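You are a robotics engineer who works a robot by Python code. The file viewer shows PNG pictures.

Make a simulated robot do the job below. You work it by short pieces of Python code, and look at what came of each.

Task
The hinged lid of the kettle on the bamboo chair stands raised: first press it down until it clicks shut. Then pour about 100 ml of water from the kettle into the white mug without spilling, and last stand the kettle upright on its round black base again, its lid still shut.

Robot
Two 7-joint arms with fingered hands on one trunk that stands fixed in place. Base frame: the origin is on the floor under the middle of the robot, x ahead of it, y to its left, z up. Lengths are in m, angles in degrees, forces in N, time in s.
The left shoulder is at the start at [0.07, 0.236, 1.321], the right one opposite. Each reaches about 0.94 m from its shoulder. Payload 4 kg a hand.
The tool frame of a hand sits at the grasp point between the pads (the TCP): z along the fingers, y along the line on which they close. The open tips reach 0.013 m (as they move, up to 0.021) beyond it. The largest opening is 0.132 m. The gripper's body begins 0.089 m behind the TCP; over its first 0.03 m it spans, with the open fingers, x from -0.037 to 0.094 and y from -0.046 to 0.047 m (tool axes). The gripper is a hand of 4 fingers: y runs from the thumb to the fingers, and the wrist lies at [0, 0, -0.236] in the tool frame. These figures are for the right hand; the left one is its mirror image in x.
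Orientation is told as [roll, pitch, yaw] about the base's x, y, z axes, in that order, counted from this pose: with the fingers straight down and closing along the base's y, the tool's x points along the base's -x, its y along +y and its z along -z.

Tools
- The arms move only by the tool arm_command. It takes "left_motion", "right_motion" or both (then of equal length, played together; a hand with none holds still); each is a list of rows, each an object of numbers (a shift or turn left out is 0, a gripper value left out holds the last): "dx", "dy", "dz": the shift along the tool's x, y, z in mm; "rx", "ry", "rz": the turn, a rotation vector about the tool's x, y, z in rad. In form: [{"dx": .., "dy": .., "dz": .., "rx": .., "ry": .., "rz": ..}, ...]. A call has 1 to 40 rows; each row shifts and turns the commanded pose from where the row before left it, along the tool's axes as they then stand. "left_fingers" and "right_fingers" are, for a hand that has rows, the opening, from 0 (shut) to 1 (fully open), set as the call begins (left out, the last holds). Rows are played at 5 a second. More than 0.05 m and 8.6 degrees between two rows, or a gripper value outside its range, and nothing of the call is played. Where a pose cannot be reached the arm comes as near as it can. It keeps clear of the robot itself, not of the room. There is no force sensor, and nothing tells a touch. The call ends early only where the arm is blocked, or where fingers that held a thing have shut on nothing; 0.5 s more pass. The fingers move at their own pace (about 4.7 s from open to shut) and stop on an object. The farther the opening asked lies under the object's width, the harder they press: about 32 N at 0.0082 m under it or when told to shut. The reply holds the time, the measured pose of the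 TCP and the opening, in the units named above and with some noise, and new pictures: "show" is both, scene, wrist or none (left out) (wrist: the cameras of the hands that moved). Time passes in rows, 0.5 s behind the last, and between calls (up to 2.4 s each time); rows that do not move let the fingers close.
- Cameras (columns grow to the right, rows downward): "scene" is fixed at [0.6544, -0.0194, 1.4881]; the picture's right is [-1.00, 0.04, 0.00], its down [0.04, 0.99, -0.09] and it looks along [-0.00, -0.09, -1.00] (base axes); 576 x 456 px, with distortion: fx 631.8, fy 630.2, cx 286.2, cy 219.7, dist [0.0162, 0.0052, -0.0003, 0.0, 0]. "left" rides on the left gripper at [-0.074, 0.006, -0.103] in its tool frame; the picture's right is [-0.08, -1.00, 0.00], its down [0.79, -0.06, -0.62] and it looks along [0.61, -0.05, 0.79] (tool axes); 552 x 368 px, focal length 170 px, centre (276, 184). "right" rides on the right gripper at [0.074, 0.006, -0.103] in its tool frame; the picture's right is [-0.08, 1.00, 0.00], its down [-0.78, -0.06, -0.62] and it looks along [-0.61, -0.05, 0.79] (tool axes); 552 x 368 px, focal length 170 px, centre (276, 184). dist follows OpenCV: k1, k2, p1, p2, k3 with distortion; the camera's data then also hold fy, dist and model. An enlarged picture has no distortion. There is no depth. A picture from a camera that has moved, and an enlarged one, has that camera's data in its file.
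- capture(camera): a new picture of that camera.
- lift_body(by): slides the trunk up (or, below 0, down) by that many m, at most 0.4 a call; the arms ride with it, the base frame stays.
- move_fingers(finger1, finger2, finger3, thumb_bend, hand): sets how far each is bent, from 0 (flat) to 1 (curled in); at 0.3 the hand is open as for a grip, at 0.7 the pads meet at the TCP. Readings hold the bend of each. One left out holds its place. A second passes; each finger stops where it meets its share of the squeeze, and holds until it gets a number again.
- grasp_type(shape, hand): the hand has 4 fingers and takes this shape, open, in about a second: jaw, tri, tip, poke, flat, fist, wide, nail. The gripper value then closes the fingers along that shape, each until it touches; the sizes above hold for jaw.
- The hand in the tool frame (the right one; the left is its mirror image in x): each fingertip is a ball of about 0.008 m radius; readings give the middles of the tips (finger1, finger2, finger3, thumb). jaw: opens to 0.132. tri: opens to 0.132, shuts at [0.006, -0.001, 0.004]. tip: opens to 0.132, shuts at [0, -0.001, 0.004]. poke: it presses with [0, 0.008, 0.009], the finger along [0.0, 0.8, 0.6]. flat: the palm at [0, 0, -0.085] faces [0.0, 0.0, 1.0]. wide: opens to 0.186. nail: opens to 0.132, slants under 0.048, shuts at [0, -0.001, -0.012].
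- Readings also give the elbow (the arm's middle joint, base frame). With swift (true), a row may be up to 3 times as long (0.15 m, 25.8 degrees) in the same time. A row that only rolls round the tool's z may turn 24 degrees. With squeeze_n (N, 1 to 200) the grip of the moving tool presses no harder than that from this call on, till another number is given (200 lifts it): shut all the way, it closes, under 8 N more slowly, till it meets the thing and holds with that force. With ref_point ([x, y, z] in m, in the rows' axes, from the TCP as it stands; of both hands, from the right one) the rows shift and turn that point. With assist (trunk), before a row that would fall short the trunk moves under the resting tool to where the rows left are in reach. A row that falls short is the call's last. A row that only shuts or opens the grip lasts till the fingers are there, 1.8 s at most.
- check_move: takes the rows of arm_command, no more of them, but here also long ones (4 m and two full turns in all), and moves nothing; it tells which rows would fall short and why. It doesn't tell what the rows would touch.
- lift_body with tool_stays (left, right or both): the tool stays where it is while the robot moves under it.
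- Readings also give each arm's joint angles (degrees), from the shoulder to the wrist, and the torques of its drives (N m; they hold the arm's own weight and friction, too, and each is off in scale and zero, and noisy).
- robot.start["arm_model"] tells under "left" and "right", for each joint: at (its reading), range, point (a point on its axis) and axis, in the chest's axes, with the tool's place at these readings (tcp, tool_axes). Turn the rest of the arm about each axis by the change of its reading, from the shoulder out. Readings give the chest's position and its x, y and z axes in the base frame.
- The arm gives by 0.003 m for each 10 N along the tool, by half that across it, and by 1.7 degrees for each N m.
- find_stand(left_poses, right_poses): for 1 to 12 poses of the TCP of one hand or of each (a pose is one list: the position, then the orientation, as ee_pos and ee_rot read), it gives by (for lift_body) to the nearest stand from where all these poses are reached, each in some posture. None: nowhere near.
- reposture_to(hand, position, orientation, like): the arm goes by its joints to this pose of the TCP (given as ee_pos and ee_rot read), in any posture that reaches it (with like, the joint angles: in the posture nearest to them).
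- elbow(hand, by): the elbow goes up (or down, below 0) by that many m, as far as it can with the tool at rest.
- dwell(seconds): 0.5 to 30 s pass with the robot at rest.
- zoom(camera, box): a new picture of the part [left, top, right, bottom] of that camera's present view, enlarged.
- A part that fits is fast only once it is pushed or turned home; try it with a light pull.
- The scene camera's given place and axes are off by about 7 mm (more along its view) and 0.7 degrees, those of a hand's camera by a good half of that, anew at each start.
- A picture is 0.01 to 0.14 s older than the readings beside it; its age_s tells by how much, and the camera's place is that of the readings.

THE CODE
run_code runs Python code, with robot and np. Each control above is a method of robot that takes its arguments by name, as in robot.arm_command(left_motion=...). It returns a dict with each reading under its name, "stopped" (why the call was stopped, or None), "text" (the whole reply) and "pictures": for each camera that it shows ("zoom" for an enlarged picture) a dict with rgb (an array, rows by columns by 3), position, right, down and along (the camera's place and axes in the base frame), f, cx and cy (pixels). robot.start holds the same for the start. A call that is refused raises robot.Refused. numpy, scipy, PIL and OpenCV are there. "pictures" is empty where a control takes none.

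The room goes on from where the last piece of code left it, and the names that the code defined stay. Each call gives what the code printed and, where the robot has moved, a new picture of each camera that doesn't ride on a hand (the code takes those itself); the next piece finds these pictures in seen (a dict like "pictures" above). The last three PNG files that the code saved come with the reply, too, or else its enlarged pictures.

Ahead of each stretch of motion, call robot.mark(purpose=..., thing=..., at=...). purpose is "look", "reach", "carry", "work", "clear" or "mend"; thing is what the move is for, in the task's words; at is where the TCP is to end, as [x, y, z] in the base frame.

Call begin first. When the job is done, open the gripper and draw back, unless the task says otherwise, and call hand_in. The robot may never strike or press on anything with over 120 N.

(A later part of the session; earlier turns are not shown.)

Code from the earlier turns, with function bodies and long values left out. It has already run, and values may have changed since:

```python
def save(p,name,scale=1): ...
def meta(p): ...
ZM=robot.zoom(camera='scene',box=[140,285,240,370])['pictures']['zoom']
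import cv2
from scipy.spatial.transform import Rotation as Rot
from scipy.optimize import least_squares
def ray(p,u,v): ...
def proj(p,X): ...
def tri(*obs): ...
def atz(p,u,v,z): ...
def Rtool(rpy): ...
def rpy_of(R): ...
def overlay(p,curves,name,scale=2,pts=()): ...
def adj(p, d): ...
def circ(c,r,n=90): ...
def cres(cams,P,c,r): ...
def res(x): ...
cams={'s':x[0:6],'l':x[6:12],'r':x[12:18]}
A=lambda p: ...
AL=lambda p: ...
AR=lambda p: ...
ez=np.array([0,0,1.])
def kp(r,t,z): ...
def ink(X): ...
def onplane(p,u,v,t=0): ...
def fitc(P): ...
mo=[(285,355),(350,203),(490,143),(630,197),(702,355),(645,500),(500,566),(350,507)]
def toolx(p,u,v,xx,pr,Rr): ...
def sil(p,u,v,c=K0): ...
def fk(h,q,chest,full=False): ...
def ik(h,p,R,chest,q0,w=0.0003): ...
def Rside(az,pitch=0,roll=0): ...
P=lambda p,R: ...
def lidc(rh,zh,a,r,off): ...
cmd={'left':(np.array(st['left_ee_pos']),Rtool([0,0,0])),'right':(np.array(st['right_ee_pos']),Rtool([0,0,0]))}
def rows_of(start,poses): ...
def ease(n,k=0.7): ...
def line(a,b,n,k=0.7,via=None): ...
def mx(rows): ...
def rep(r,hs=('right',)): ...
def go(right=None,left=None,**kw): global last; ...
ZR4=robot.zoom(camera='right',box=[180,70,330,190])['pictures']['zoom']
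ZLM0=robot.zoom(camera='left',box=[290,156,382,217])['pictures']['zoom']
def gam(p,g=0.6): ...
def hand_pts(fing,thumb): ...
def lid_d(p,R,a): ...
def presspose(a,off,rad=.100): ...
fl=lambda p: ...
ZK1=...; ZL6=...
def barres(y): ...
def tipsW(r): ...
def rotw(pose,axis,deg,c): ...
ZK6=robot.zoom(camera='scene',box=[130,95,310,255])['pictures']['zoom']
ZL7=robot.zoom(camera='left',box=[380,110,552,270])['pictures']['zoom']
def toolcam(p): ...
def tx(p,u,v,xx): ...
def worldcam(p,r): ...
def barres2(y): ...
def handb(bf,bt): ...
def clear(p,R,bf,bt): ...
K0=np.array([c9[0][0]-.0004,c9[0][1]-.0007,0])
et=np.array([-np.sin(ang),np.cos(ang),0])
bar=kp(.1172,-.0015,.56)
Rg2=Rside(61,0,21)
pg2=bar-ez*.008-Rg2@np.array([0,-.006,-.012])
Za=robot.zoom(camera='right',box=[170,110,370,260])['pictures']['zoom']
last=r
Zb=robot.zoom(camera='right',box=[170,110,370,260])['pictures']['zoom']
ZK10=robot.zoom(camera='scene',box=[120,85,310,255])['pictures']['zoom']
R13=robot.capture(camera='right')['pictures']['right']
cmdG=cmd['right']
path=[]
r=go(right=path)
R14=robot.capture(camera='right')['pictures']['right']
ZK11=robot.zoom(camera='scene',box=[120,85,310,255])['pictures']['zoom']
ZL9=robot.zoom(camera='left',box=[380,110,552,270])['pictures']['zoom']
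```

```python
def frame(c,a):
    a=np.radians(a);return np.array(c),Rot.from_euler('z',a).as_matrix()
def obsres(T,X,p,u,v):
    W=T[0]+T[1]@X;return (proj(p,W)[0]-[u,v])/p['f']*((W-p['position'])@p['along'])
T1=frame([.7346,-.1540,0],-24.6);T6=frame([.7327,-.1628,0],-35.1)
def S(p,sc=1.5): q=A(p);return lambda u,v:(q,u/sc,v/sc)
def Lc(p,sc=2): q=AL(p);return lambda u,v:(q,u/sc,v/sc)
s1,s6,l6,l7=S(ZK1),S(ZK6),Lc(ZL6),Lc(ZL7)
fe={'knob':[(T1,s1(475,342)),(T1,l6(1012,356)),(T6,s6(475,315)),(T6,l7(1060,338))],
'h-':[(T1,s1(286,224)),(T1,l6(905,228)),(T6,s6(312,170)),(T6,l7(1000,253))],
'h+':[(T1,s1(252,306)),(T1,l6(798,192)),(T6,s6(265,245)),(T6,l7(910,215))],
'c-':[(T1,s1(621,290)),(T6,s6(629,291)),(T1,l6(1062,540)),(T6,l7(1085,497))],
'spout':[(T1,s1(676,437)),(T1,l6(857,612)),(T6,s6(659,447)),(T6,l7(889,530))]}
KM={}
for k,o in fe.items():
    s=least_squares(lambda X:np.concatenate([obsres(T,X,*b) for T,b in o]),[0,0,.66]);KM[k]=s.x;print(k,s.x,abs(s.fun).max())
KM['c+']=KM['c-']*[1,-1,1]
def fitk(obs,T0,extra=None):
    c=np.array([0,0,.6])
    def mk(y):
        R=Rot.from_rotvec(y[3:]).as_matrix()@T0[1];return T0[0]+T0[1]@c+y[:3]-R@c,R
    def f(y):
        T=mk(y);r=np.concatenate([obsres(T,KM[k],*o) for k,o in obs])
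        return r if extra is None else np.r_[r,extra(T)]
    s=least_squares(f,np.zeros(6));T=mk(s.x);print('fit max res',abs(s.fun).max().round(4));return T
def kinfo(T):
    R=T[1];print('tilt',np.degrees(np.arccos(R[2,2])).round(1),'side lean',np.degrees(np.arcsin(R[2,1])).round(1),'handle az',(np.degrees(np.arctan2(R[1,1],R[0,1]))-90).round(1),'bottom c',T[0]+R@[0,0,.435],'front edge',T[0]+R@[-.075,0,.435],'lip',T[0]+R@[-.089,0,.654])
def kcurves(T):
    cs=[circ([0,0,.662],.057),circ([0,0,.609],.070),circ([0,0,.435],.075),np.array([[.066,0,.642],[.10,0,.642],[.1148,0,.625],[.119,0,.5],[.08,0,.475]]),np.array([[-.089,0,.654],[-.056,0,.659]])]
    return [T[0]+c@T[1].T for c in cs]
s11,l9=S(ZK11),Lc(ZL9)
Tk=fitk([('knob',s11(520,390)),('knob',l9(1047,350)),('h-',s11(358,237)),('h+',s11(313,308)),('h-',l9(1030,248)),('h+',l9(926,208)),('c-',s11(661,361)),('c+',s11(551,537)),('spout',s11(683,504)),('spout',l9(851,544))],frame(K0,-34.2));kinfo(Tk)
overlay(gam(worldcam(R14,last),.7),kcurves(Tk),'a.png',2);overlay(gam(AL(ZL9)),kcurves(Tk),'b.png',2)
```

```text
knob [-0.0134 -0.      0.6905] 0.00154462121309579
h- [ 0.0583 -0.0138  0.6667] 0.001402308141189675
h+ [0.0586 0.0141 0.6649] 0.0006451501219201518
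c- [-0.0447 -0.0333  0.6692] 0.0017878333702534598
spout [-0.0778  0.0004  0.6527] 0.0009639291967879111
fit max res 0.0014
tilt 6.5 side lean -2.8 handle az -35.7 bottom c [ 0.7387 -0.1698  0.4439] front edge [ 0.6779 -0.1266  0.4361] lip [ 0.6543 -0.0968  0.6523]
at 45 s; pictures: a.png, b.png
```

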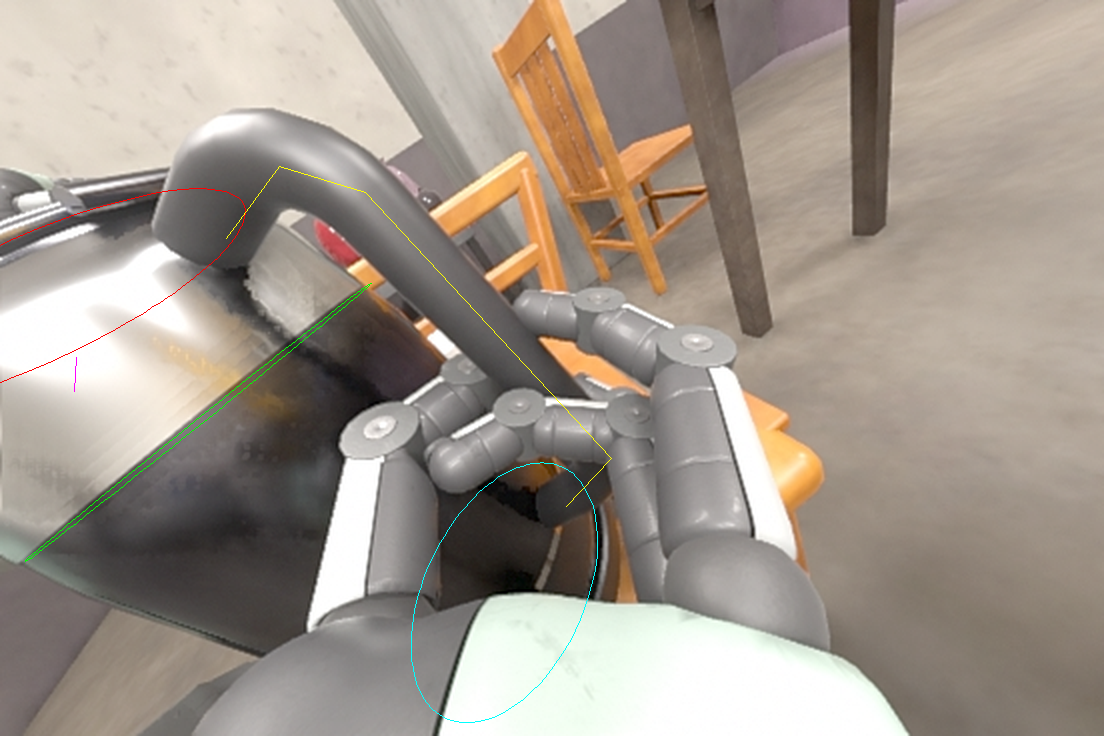

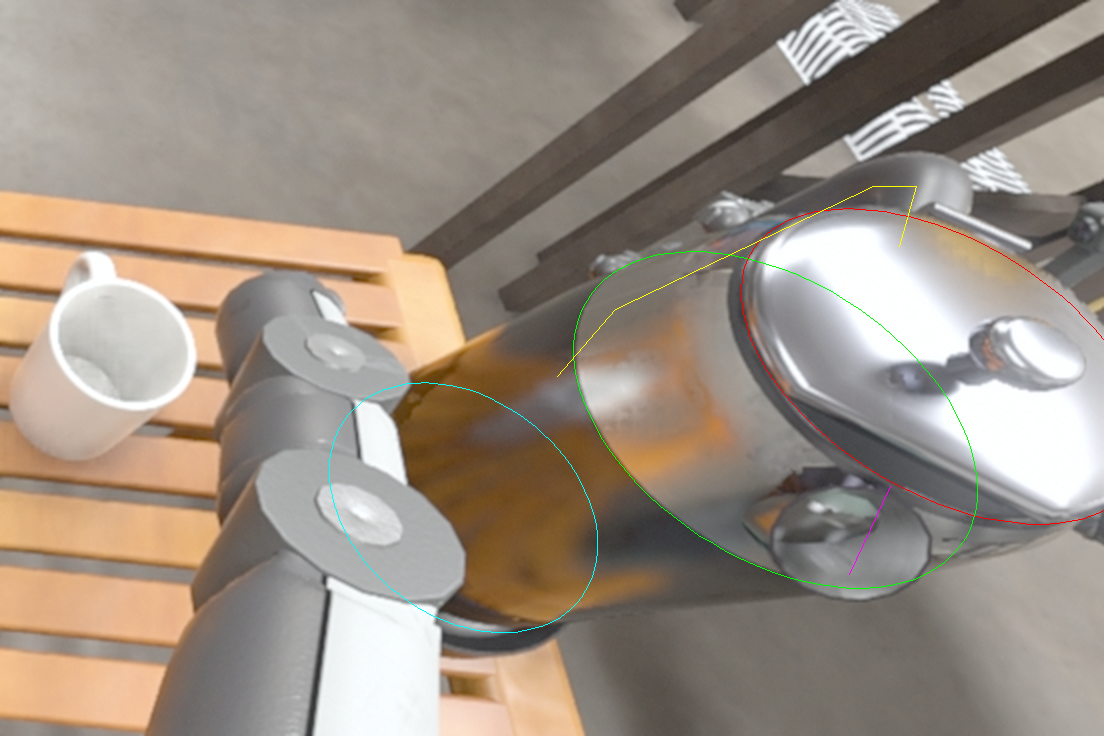

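```python
def tool(r): return np.array(r['right_ee_pos']),Rtool(r['right_ee_rot'])
def rel(H,T): return H[1].T@(T[0]-H[0]),H[1].T@T[1]
def comp(H,G): return H[0]+H[1]@G[0],H[1]@G[1]
Gk=rel(tool(last),Tk)
path=line(cmd['right'],(cmd['right'][0]+ez*.04,cmd['right'][1]),8,k=.9)
robot.mark(purpose='carry',thing='kettle',at=fl(path[-1][0]))
r=go(right=path)
Tk=comp(tool(r),Gk);kinfo(Tk)
R15=robot.capture(camera='right')['pictures']['right'];overlay(gam(worldcam(R15,last),.7),kcurves(Tk),'a.png',2)
ZK12=robot.zoom(camera='scene',box=[120,85,310,255])['pictures']['zoom'];overlay(gam(A(ZK12),.8),kcurves(Tk)[:1],'b.png',1.5)
ZL10=robot.zoom(camera='left',box=[380,110,552,270])['pictures']['zoom'];overlay(gam(AL(ZL10)),kcurves(Tk),'c.png',2)
```

```text
t 47.5 stopped None chest [0.0044, -0.0004, 0.7008]
{'ee_pos': [0.8359, -0.2137, 0.6086], 'ee_rot': [-91.4, 64.0, 149.6], 'finger_gap': 0.0137, 'shape': 'fingers', 'bend': [0.76, 1.0, 0.66, 0.68], 'fingertips': [[0.0227, -0.0007, -0.0037], [-0.0002, -0.024, -0.046], [-0.0229, 0.0137, 0.0059], [-0.0002, -0.015, 0.0042]], 'joint angles': [79.0, 30.5, -59.4, 29.0, -45.3, 54.2, 157.8], 'joint torques': [33.95, 1.14, 10.19, 5.12, 2.05, 3.03, 1.35], 'elbow': [0.3813, -0.3891, 0.6577]}
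right err mm [-0.911   2.3334 -0.8666] deg [ 0.1474 -0.0663 -0.1218]
tilt 5.2 side lean -2.7 handle az -35.7 bottom c [ 0.7373 -0.1648  0.4845] front edge [ 0.6764 -0.1214  0.4787] lip [ 0.6573 -0.0951  0.6957]
at 47 s; pictures: scene, a.png, b.png, c.png
```

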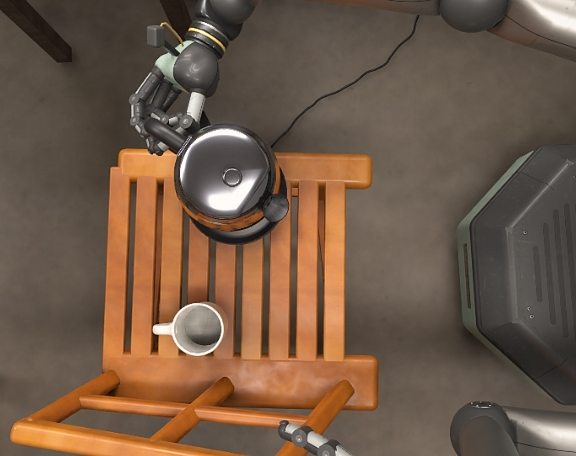

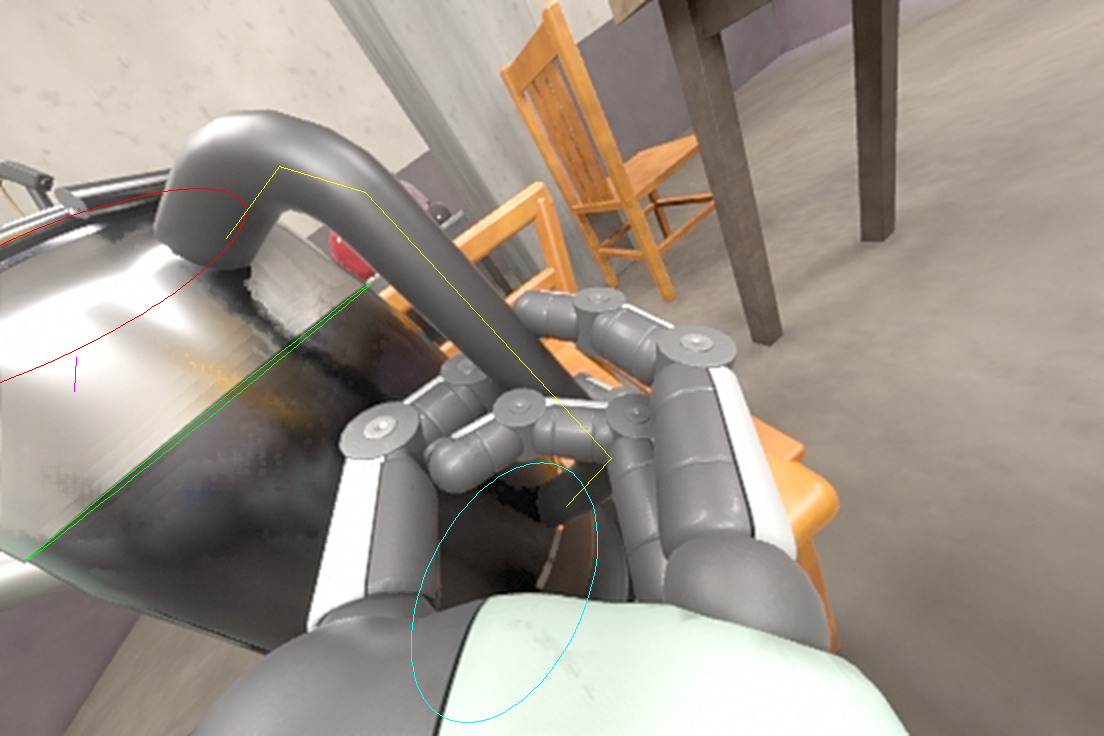

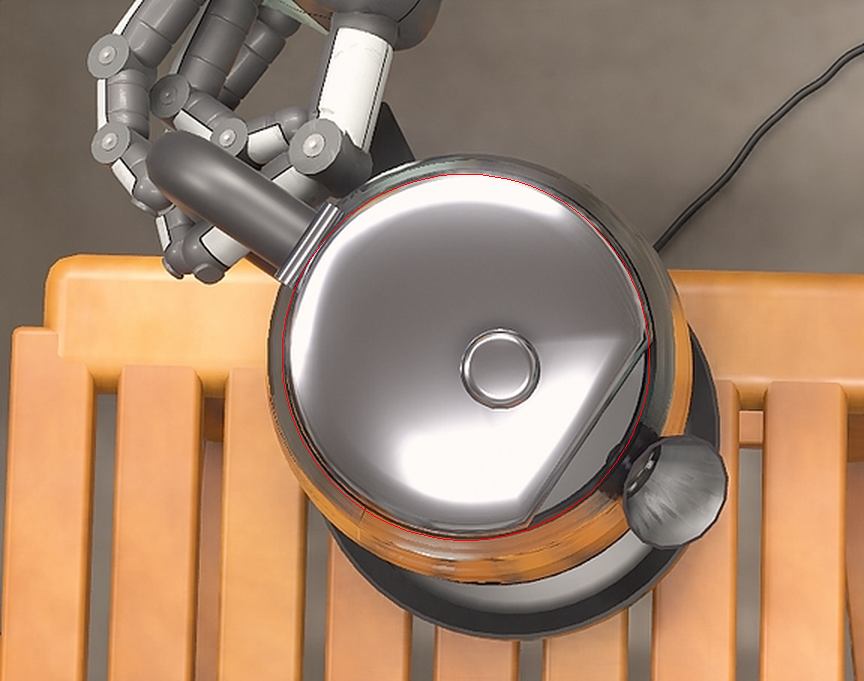

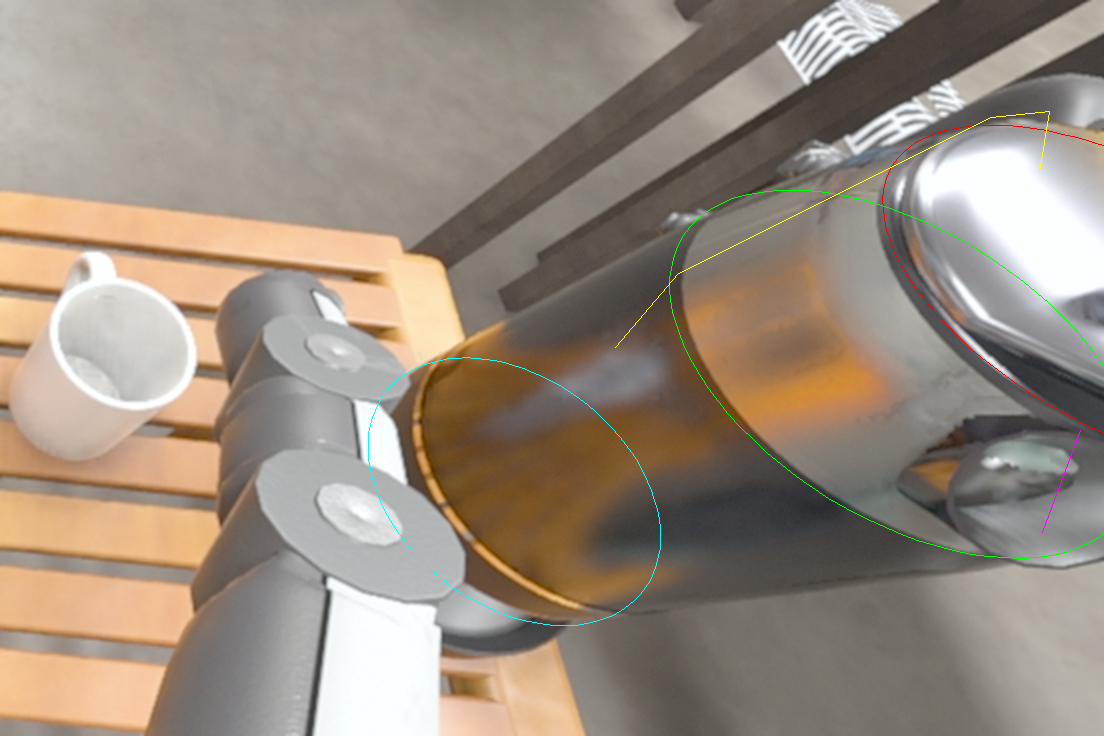

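```python
gx,gy,gz=np.meshgrid(np.arange(-.075,.075,.002),np.arange(-.075,.075,.002),np.arange(.443,.66,.002),indexing='ij')
rin=np.interp(gz,[.44,.609,.645,.66],[.073,.068,.062,.055]);m=gx**2+gy**2<rin**2;VP=np.stack([gx[m],gy[m],gz[m]],1)
for t in range(55,96,5):
    up=np.array([np.sin(np.radians(t)),0,np.cos(np.radians(t))]);print(t,[int(((VP-w)@up<0).sum()*.008) for w in ([-.089,0,.654],[-.068,0,.625],[-.056,0,.659])])
# mug from scene + left
mugobs=[('s',ZM,u/1.5,v/1.5) for u,v in mo]+[('l',ZLM0,u/2,v/2) for u,v in [(391,315),(430,218),(545,178),(660,208),(745,290),(770,385),(735,472),(620,521),(500,485),(420,405)]]+[('r',ZR4,u/2,v/2) for u,v in [(208,180),(240,112),(298,92),(360,125),(376,175),(345,235),(285,259),(225,230)]]
s2=least_squares(lambda y:cres(cams,mugobs,y[:3],y[3]),[.797,.058,.511,.04]);print('mug',s2.x,abs(s2.fun).max());MUG=s2.x[:3]
LIP=np.array([-.092,0,.654])
def kpose(haz,tilt,lip):
    R=Rot.from_euler('z',haz,degrees=True).as_matrix()@Rot.from_euler('y',-tilt,degrees=True).as_matrix();return np.array(lip)-R@LIP,R
def hand_for(T,G):
    R=T[1]@G[1].T;return T[0]-R@G[0],R
HAZ=-70;fw=-np.array([np.cos(np.radians(HAZ)),np.sin(np.radians(HAZ)),0])
def lipat(h,back=.008): return MUG-fw*back+ez*h
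KS=np.concatenate([circ([0,0,z],np.interp(z,[.44,.609,.66],[.076,.071,.06]),60) for z in np.arange(.438,.662,.01)]+[circ([-.078,0,.653],.018,20)])
def kclear(T):
    W=T[0]+KS@T[1].T;rr=np.linalg.norm((W-MUG)[:,:2],axis=1)
    return round(W[:,2].min(),3),round(np.hypot(np.maximum(rr-.04,0),np.maximum(W[:,2]-MUG[2],0)).min(),3),round(np.degrees(np.arccos(T[1][2,2])))
H60=hand_for(kpose(HAZ,60,lipat(.075)),Gk)
carry=line(cmd['right'],H60,26,k=.85,via=[(cmd['right'][0]+H60[0])/2+[0.0,0,.02]])
print(H60[0],[tuple(map(float,kclear(comp(p,Gk)))) for p in carry[1::2]])
rows=rows_of(cmd['right'],carry);print(mx(rows))
rest=[hand_for(kpose(HAZ,t,lipat(h)),Gk) for t,h in [(70,.05),(80,.03),(90,.025),(105,.025)]]
print(robot.check_move(right_motion=rows_of(cmd['right'],carry+rest))['text'])
q=np.array(last['right_joint angles'])
for i,p in enumerate(carry+rest):
    q,e=ik('right',*p,np.array([.004,0,.70]),q)
    if i%3==2: print(q.round(0),round(e,3),fk('right',q,np.array([.004,0,.70]),True)[2][3])
```

```text
55 [1342, 1359, 2113]
60 [1002, 1093, 1841]
65 [693, 845, 1519]
70 [427, 618, 1195]
75 [213, 418, 891]
80 [63, 246, 610]
85 [0, 105, 361]
90 [0, 11, 157]
95 [0, 0, 26]
mug [0.7961 0.0572 0.512  0.0398] 0.0027468887327073647
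[ 0.8764 -0.1286  0.7173] [(0.481, 0.113, 7.0), (0.48, 0.108, 9.0), (0.478, 0.102, 13.0), (0.477, 0.095, 18.0), (0.476, 0.089, 24.0), (0.475, 0.083, 30.0), (0.476, 0.079, 36.0), (0.478, 0.076, 42.0), (0.481, 0.073, 48.0), (0.485, 0.071, 52.0), (0.489, 0.07, 56.0), (0.491, 0.07, 59.0), (0.493, 0.069, 60.0)]
(np.float64(8.409442467390308), np.float64(3.644524744953411))
every row is in reach
right fingertips at the last pose, as now bent (base frame): [[0.814, 0.031, 0.772], [0.778, 0.0, 0.749], [0.842, -0.01, 0.773], [0.826, 0.016, 0.752]]
[ 79.  30. -60.  29. -44.  53. 158.] 0.0 [ 0.3802 -0.3859  0.6591]
[ 76.  33. -54.  40. -43.  42. 156.] 0.0 [ 0.3694 -0.4035  0.6484]
[ 74.  36. -51.  51. -39.  30. 155.] 0.0 [ 0.36   -0.4166  0.6406]
[ 74.  37. -51.  60. -35.  19. 152.] 0.0 [ 0.3553 -0.4234  0.639 ]
[ 74.  37. -53.  66. -31.   8. 149.] 0.0 [ 0.3552 -0.4243  0.6414]
[ 75.  37. -55.  71. -27.  -1. 144.] 0.0 [ 0.3581 -0.4209  0.6447]
[ 76.  36. -57.  73. -23.  -8. 139.] 0.0 [ 0.362  -0.4155  0.6474]
[ 77.  35. -59.  74. -20. -13. 136.] 0.0 [ 0.3651 -0.4109  0.6491]
[ 80.  34. -63.  77. -20. -18. 129.] 0.0 [ 0.3705 -0.4049  0.6617]
[ 93.  25. -74.  82. -26. -35. 111.] 0.0 [ 0.3965 -0.3516  0.7253]
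at 47 s; pictures: scene
```

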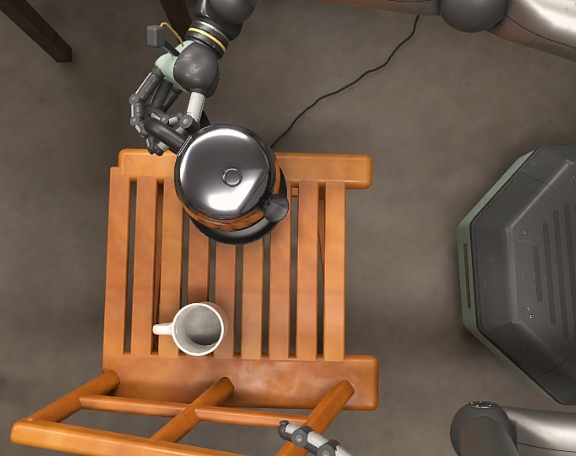

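```python
robot.mark(purpose='carry',thing='kettle',at=fl(H60[0]))
r=go(right=carry)
Tk=comp(tool(r),Gk);kinfo(Tk)
def look3():
    global Rc,Sc,Lz
    Rc=robot.capture(camera='right')['pictures']['right'];overlay(gam(worldcam(Rc,last),.7),kcurves(Tk),'a.png',2)
    Sc=robot.zoom(camera='scene',box=[100,190,280,365])['pictures']['zoom'];overlay(gam(A(Sc),.8),kcurves(Tk)[:1],'b.png',2)
    Lz=robot.zoom(camera='left',box=[305,95,485,225])['pictures']['zoom'];overlay(gam(AL(Lz),.8),kcurves(Tk)[:2],'c.png',2)
look3()
```

```text
t 53.8 stopped None chest [0.0045, -0.0001, 0.7008]
{'ee_pos': [0.8765, -0.1289, 0.7188], 'ee_rot': [82.7, 60.3, -70.1], 'finger_gap': 0.0138, 'shape': 'fingers', 'bend': [0.76, 1.0, 0.68, 0.67], 'fingertips': [[0.0227, -0.0007, -0.0037], [0.0004, -0.0242, -0.0469], [-0.0234, 0.0112, 0.0051], [0.0, -0.0166, 0.0039]], 'joint angles': [75.2, 34.2, -55.3, 76.1, -21.3, -15.8, 132.5], 'joint torques': [33.02, 0.76, 15.57, 6.03, 5.78, 1.29, 0.48], 'elbow': [0.3665, -0.4074, 0.643]}
right err mm [ 0.0963 -0.3052  1.5253] deg [-0.0322  0.0767 -0.1772]
tilt 60.0 side lean -0.1 handle az -70.2 bottom c [ 0.8792 -0.1721  0.5587] front edge [ 0.8664 -0.1369  0.4937] lip [0.7998 0.0482 0.5911]
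at 54 s; pictures: scene, a.png, b.png, c.png
```

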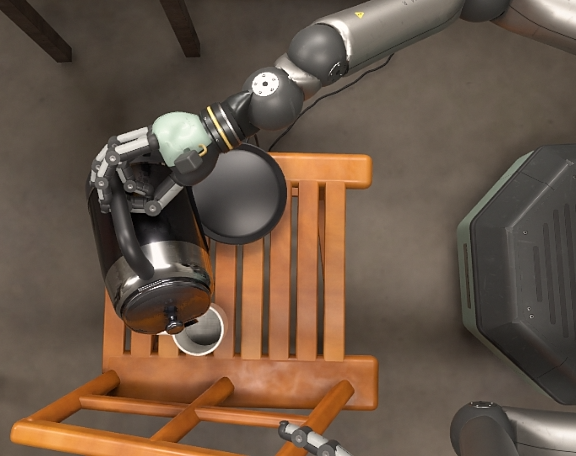

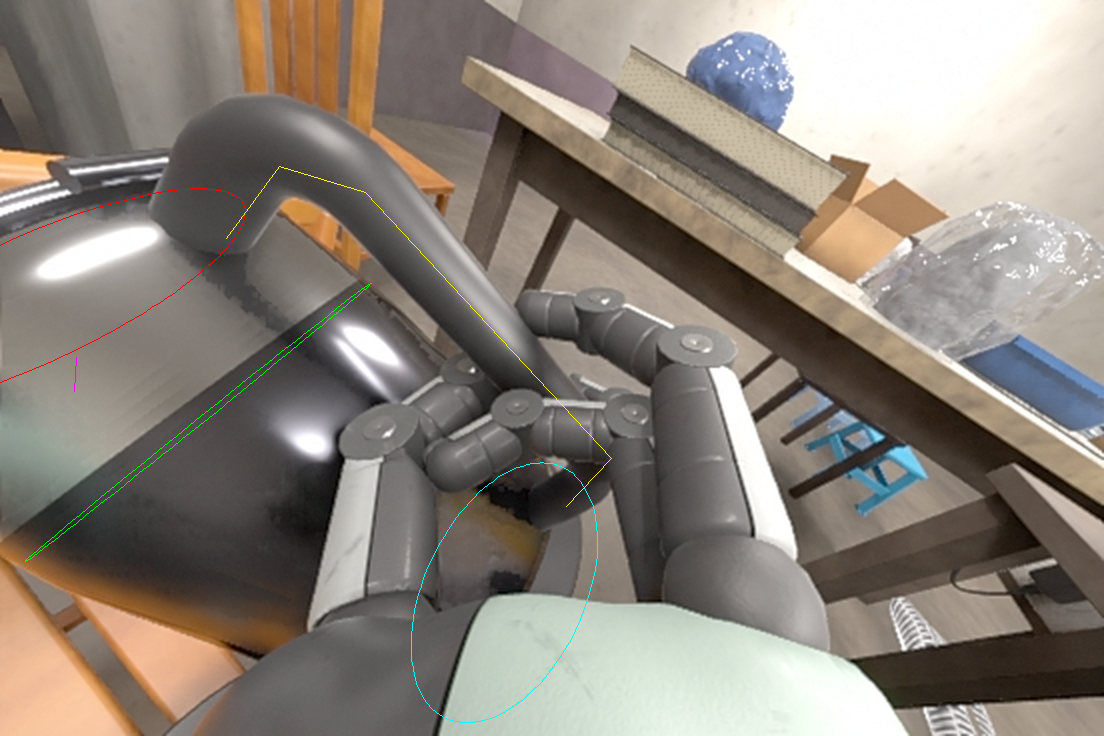

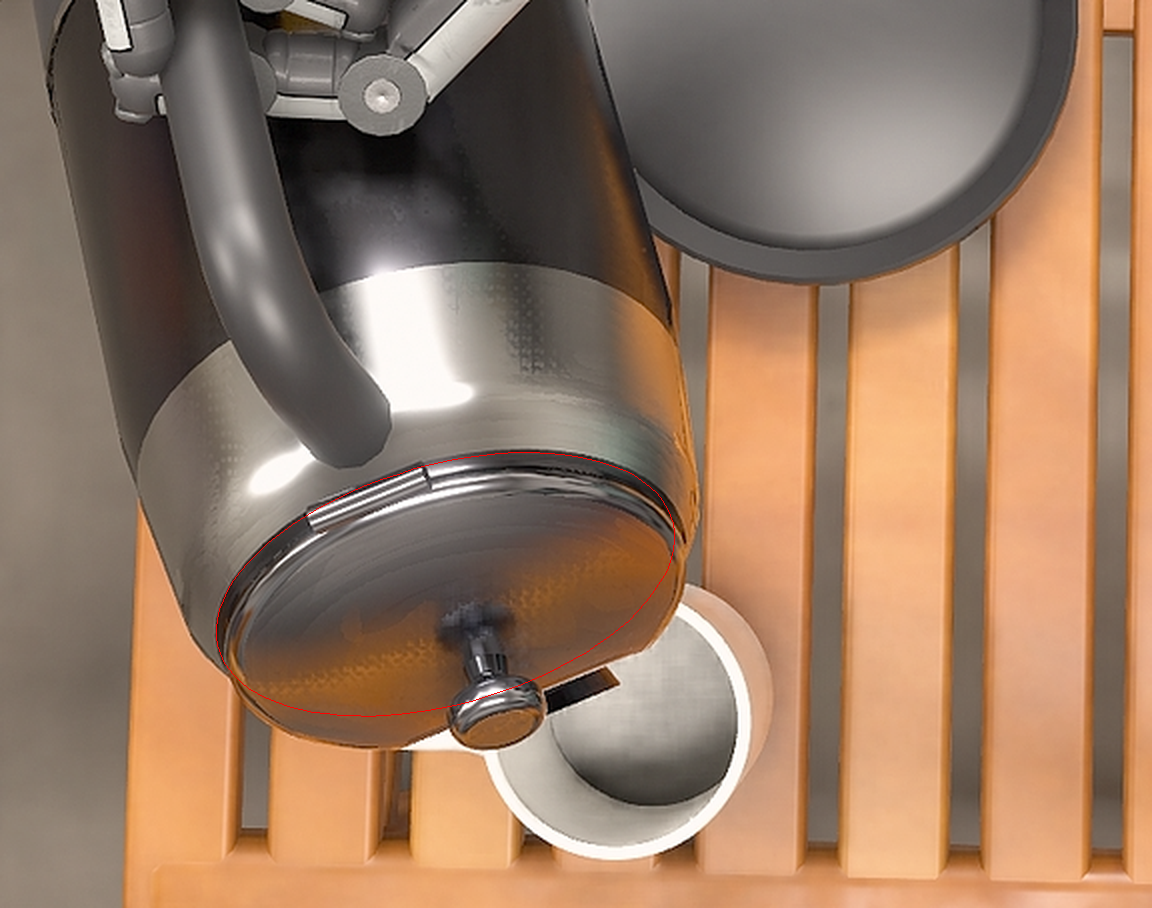

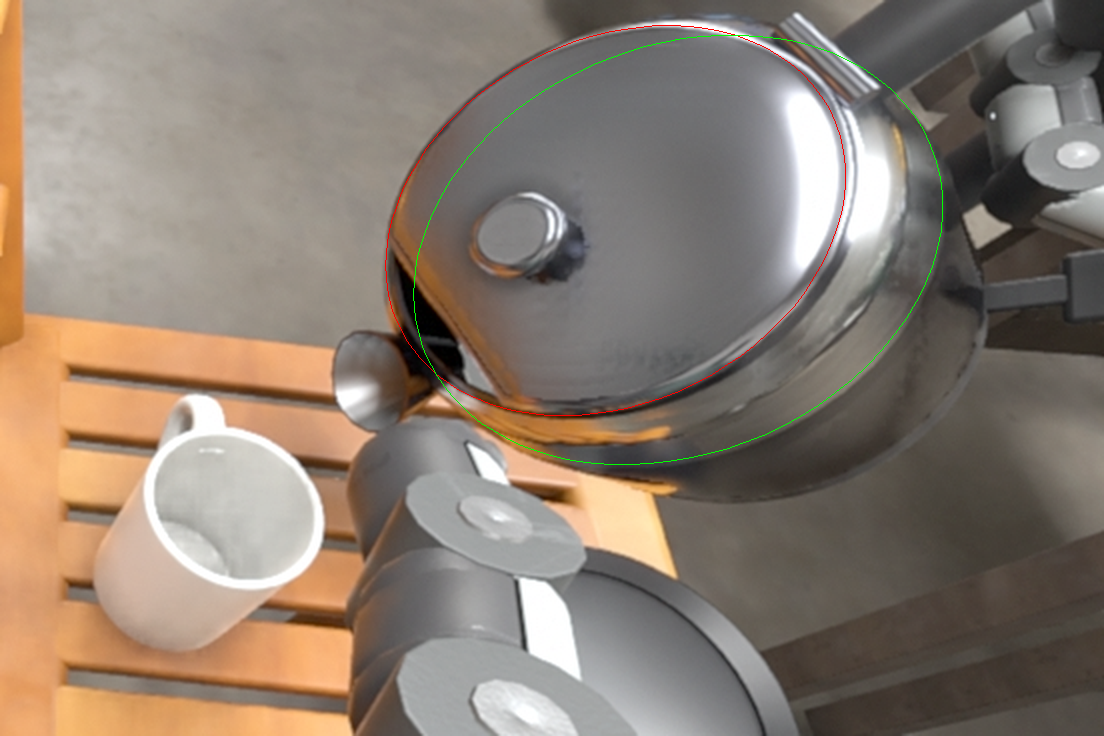

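```python
sc,lz=S(Sc,2),Lc(Lz)
Tk=fitk([('knob',sc(503,728)),('knob',lz(512,231)),('h-',sc(428,477)),('h+',sc(311,523)),('h-',lz(868,97)),('h+',lz(788,24)),('c-',sc(640,652)),('c+',sc(398,746)),('c-',lz(503,402)),('c+',lz(392,240)),('spout',lz(370,381))],Tk);kinfo(Tk)
G60=rel(tool(last),Tk);print(np.degrees(Rot.from_matrix(G60[1]@Gk[1].T).as_rotvec()))
overlay(gam(worldcam(Rc,last),.7),kcurves(Tk),'a.png',2)
Lm=robot.zoom(camera='left',box=[310,135,410,215])['pictures']['zoom'];overlay(AL(Lm),[kcurves(Tk)[4],circ(MUG,.04)],'b.png',2)
Sb=robot.zoom(camera='scene',box=[180,135,300,250])['pictures']['zoom'];save(gam(Sb),'c.png',1.5)
```

```text
fit max res 0.0024
tilt 58.8 side lean -0.4 handle az -71.0 bottom c [ 0.8721 -0.1693  0.56  ] front edge [ 0.8591 -0.1327  0.4959] lip [0.7964 0.0515 0.5974]
[-0.5949 -0.487   1.3031]
at 54 s; pictures: a.png, b.png, c.png
```

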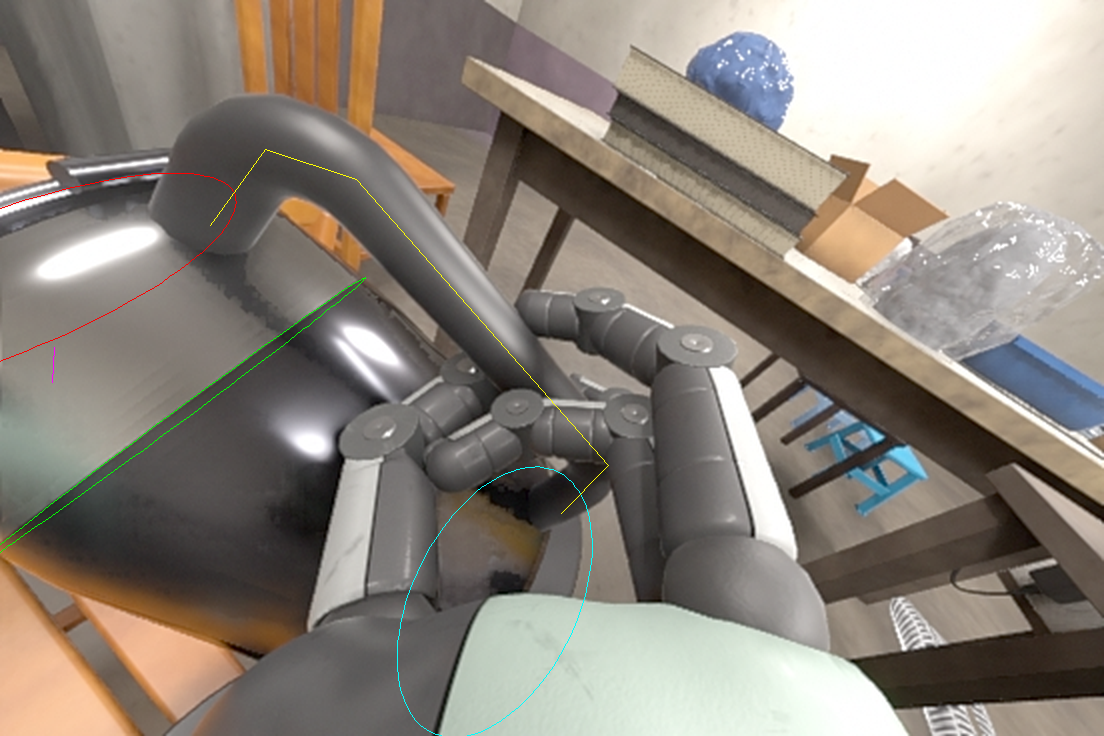

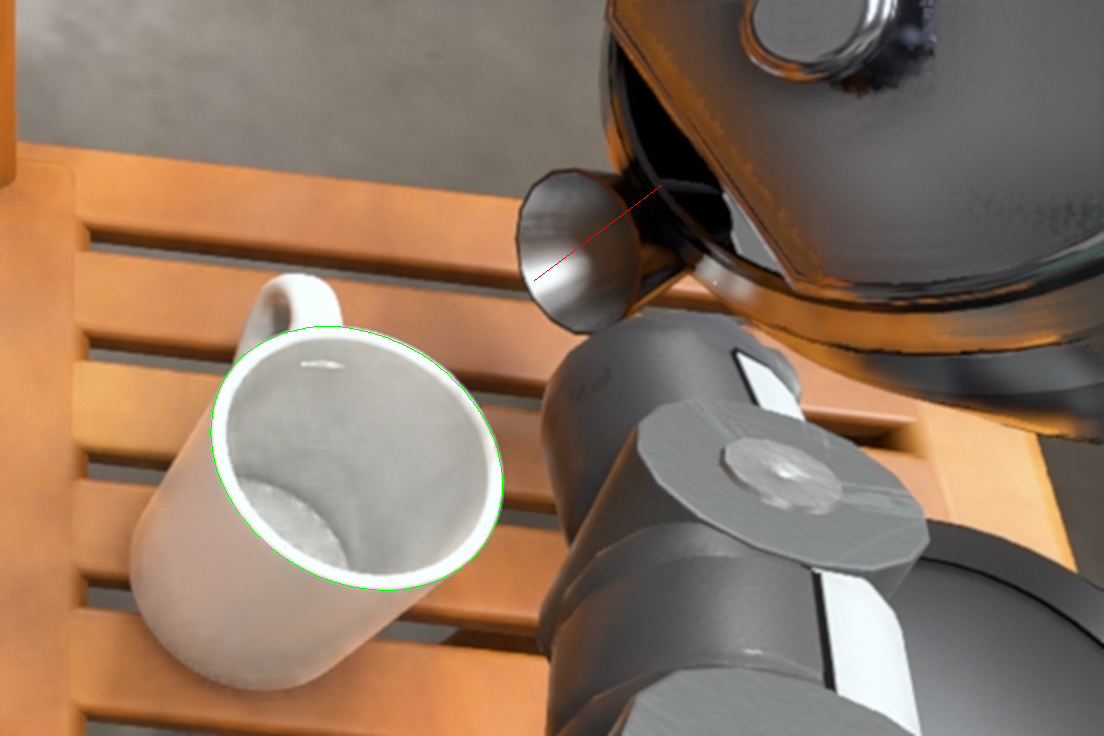

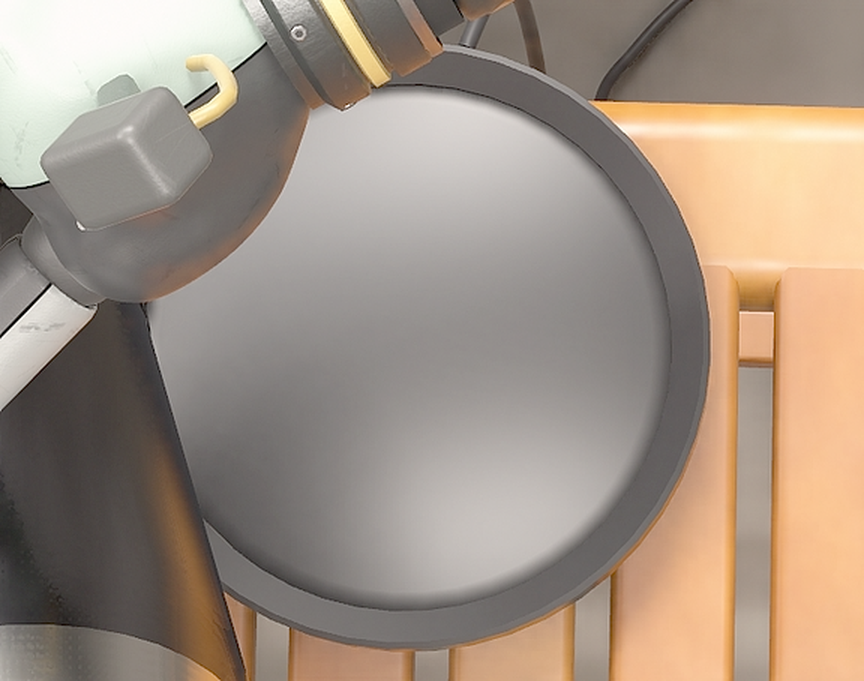

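```python
Lref=AL(ZLM0)
rimL=[(391,315),(430,218),(545,178),(660,208),(745,290),(770,385),(735,472),(620,521),(500,485),(420,405)]
cL,rL=fitc([atz(Lref,u/2,v/2,.511) for u,v in rimL]);print(cL,rL)
print('inner rim',fitc([atz(Lref,u/2,v/2,.511) for u,v in [(412,312),(447,228),(540,194),(650,222),(728,297),(750,385),(718,458),(615,499),(510,468),(436,398)]]))
z0={'l':cams['l']}
for rr in (.034,.035,.036):
    s2=least_squares(lambda y:cres(z0,[('l',ZLM0,u/2,v/2) for u,v in [(430,375),(470,382),(510,402),(545,437),(568,485)]],np.r_[cL,y[0]],rr),[.42]);print('floor',rr,s2.x,s2.fun)
Gk=G60
def retarget():
    cmd['right']=tool(last)
def pourpath(t0,t1,h0,h1,n,k=.8,back=.008):
    # ends on the wanted kettle pose, blending out the present offset
    H0=hand_for(kpose(HAZ,t0,lipat(h0,back)),Gk);dp=cmd['right'][0]-H0[0];dr=Rot.from_matrix(cmd['right'][1]@H0[1].T).as_rotvec();out=[]
    for s in ease(n,k):
        p,R=hand_for(kpose(HAZ,t0+(t1-t0)*s,lipat(h0+(h1-h0)*s,back)),Gk);out.append((p+dp*(1-s),Rot.from_rotvec(dr*(1-s)).as_matrix()@R))
    return out
HAZ=-71
path=pourpath(58.8,68,.083,.040,10)
print([tuple(map(float,kclear(comp(p,Gk)))) for p in path[1::2]])
robot.mark(purpose='work',thing='water from the kettle into the white mug',at=fl(path[-1][0]))
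r=go(right=path);Tk=comp(tool(r),Gk);kinfo(Tk)
Lm=robot.zoom(camera='left',box=[310,145,402,210])['pictures']['zoom'];overlay(AL(Lm),[kcurves(Tk)[4],kcurves(Tk)[0]],'b.png',2)
Sm=robot.zoom(camera='scene',box=[140,285,240,370])['pictures']['zoom'];save(Sm,'c.png',1.5)
```

```text
[0.7981 0.0559] 0.040435795453232136
inner rim (array([0.7982, 0.056 ]), np.float64(0.036068436063112504))
floor 0.034 [0.4242] [ 0.      0.0004  0.0004 -0.0001 -0.0008]
floor 0.035 [0.4225] [-0.0001  0.0004  0.0005 -0.     -0.0009]
floor 0.036 [0.4208] [-0.0002  0.0004  0.0006  0.0001 -0.001 ]
[(0.494, 0.069, 60.0), (0.492, 0.063, 62.0), (0.489, 0.051, 65.0), (0.487, 0.041, 67.0), (0.486, 0.036, 68.0)]
t 56.2 stopped None chest [0.0045, -0.0, 0.7008]
{'ee_pos': [0.8713, -0.1117, 0.7072], 'ee_rot': [83.3, 51.2, -69.7], 'finger_gap': 0.0136, 'shape': 'fingers', 'bend': [0.76, 1.0, 0.7, 0.67], 'fingertips': [[0.0236, -0.0009, -0.0035], [-0.0002, -0.0232, -0.0474], [-0.023, 0.0092, 0.0045], [0.0003, -0.015, 0.0049]], 'joint angles': [75.6, 33.8, -58.5, 78.1, -19.2, -18.6, 125.3], 'joint torques': [33.07, 0.94, 16.87, 6.33, 5.92, 0.97, 0.38], 'elbow': [0.3673, -0.4066, 0.64]}
right err mm [-0.1323 -0.5562  1.0138] deg [ 0.1784 -0.1101 -0.1239]
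tilt 67.9 side lean 0.2 handle az -71.1 bottom c [ 0.8762 -0.1749  0.5561] front edge [ 0.8672 -0.1481  0.4866] lip [0.7997 0.0487 0.5561]
at 58 s; pictures: scene, b.png, c.png
```

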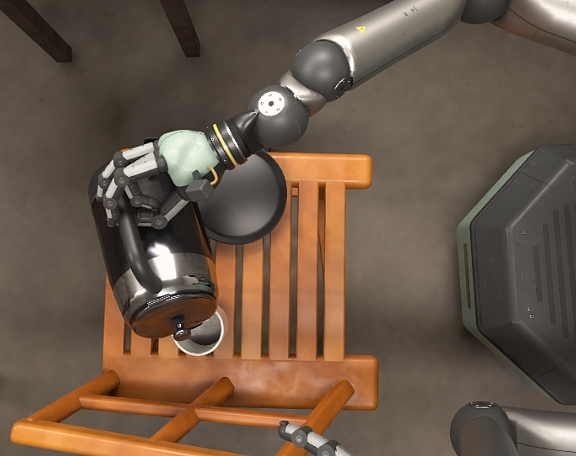

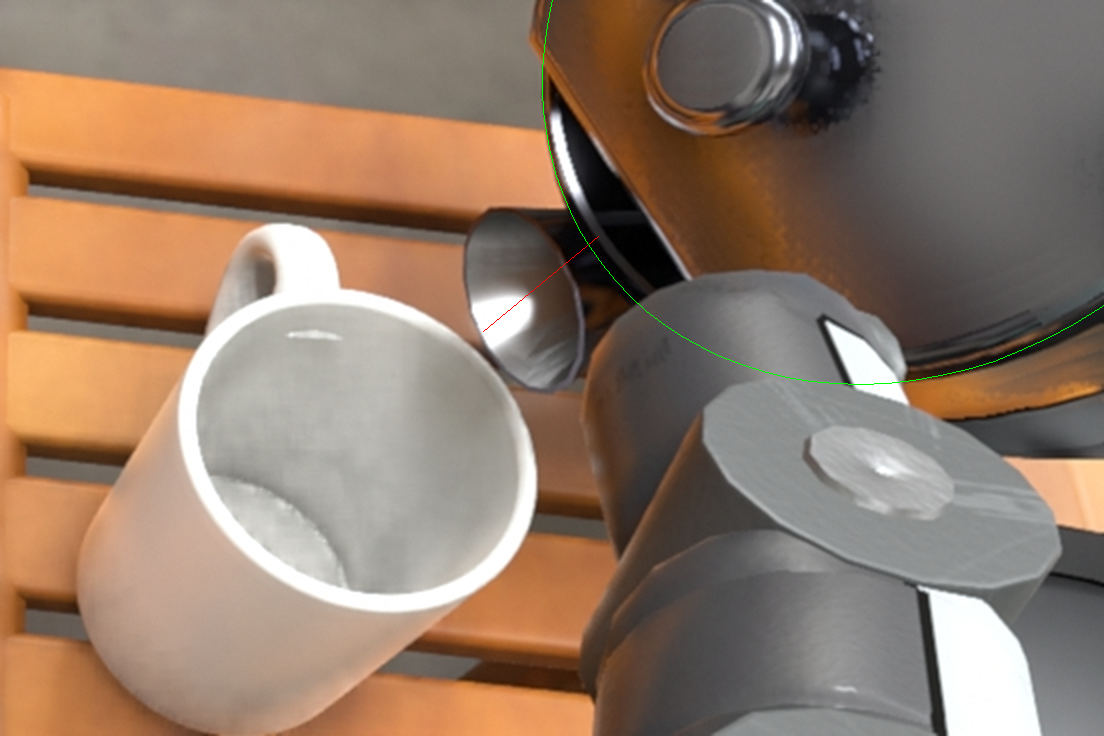

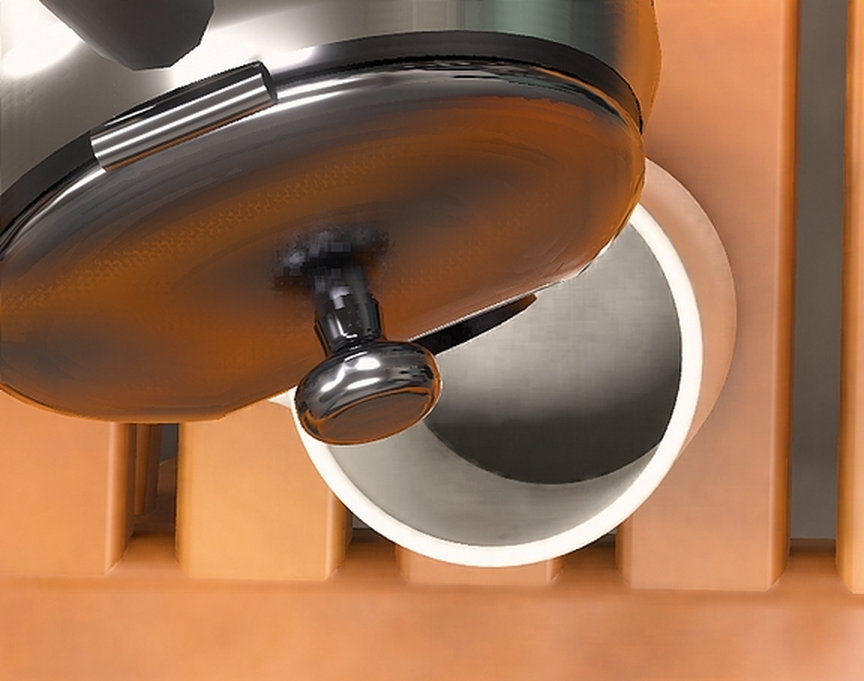

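```python
LB=[310,145,402,210]
Lm0=Lm;Sm0=Sm;LmC=AL(Lm0)
cL,rL=fitc([atz(LmC,u/2,v/2,.511) for u,v in [(178,415),(215,326),(320,289),(430,316),(512,395),(538,485),(505,567),(395,611),(285,578),(207,500)]]);print(cL,rL)
mask=np.zeros(Lm['rgb'].shape[:2],np.uint8);cv2.fillPoly(mask,[proj(LmC,circ(np.r_[cL,.511],.033)).astype(np.int32)],1)
def hp(p):
    g=p['rgb'].astype(np.float32).mean(2);return (cv2.GaussianBlur(g,(0,0),1.2)-cv2.GaussianBlur(g,(0,0),6))/g[mask>0].mean()*160
def chg(p): d=abs(hp(p)-hp(Lm0))[mask>0];return float(np.percentile(d,99.5))
tilt,hh=68,.040
def step(dt,n=3,h=None):
    global tilt,hh,Lm,Tk,last
    h=max(.026,hh-dt*.002) if h is None else h
    path=pourpath(tilt,tilt+dt,hh,h,n,back=.011);tilt+=dt;hh=h
    last=robot.arm_command(right_motion=rows_of(cmd['right'],path));cmd['right']=path[-1]
    Lm=robot.zoom(camera='left',box=LB)['pictures']['zoom'];Tk=comp(tool(last),Gk);c=chg(Lm)
    print(last['time'],last['stopped'],'tilt',tilt,'change',round(c,2),last['right_bend'],last['right_joint torques'][4:]);return c
def levels(p,name):
    q=dict(LmC);q['rgb']=p['rgb'];t=np.radians(np.linspace(-75,-55,8))
    overlay(q,[np.stack([cL[0]+rr*np.cos(t),cL[1]+rr*np.sin(t),0*t+z],1) for z,rr in [(.424,.034),(.4376,.0343),(.451,.0346),(.464,.035)]]+[kcurves(Tk)[4]],name,2)
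for i in range(5):
    if step(1.5)>3.0 or last['stopped']: break
levels(Lm,'a.png')
Sm=robot.zoom(camera='scene',box=[140,285,240,370])['pictures']['zoom'];save(Sm,'c.png',1.5)
```

```text
[0.7972 0.0563] 0.03997507882109454
59.5 None tilt 69.5 change 3.04 [0.76, 1.0, 0.7, 0.67] [5.69, 0.95, 0.32]
at 61 s; pictures: scene, a.png, c.png
```

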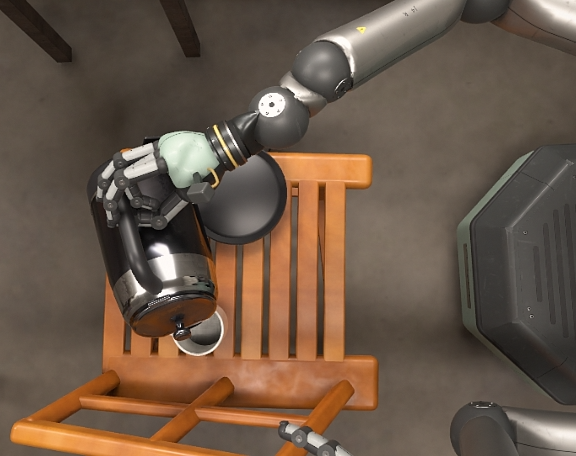

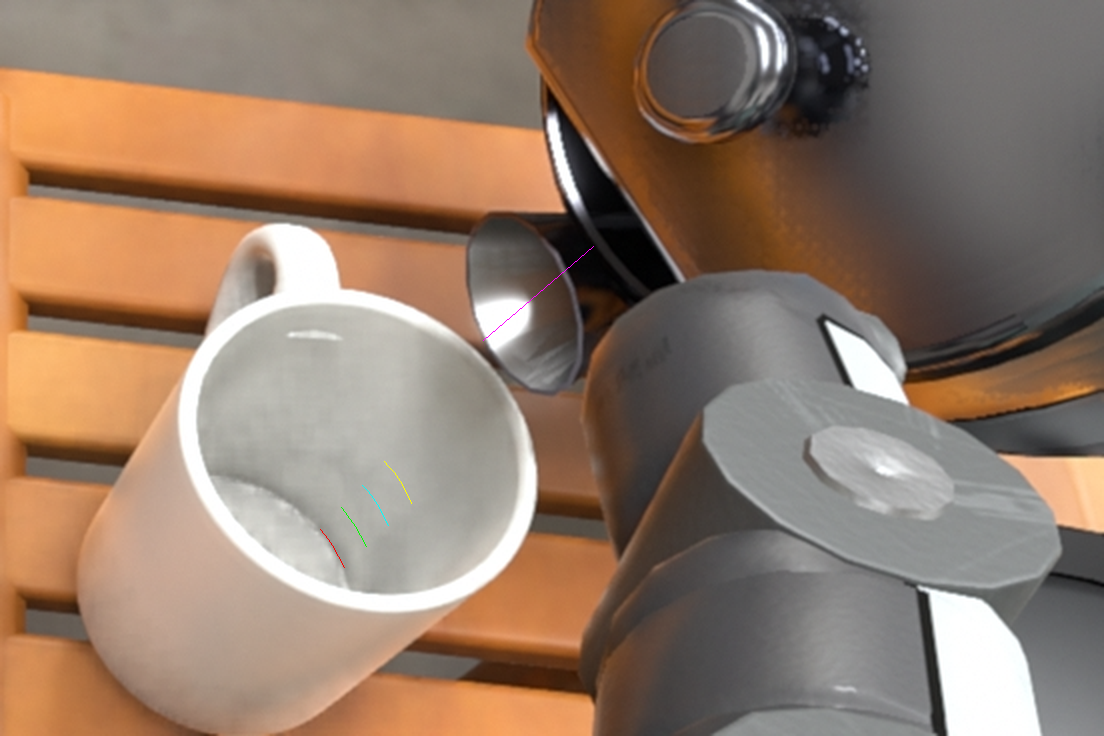

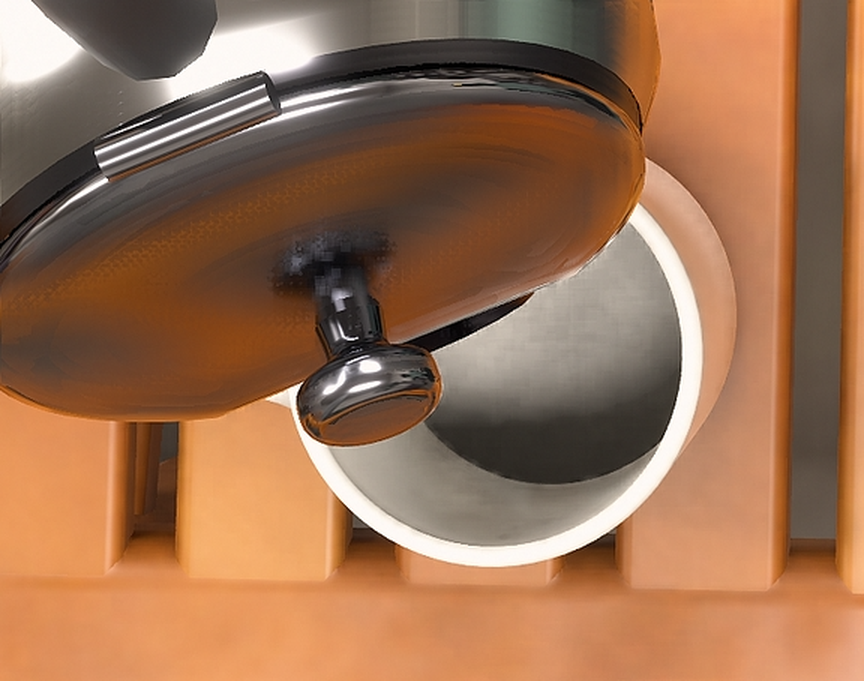

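```python
for i in range(5):
    if step(1.5)>5.0 or last['stopped']: break
levels(Lm,'a.png')
Sm=robot.zoom(camera='scene',box=[140,285,240,370])['pictures']['zoom'];save(Sm,'c.png',1.5)
```

```text
61.7 None tilt 71.0 change 3.2 [0.76, 1.0, 0.7, 0.67] [5.62, 1.04, 0.35]
63.7 None tilt 72.5 change 3.13 [0.76, 1.0, 0.7, 0.67] [5.62, 0.82, 0.29]
65.6 None tilt 74.0 change 6.21 [0.76, 1.0, 0.7, 0.67] [5.65, 0.92, 0.24]
at 67 s; pictures: scene, a.png, c.png
```

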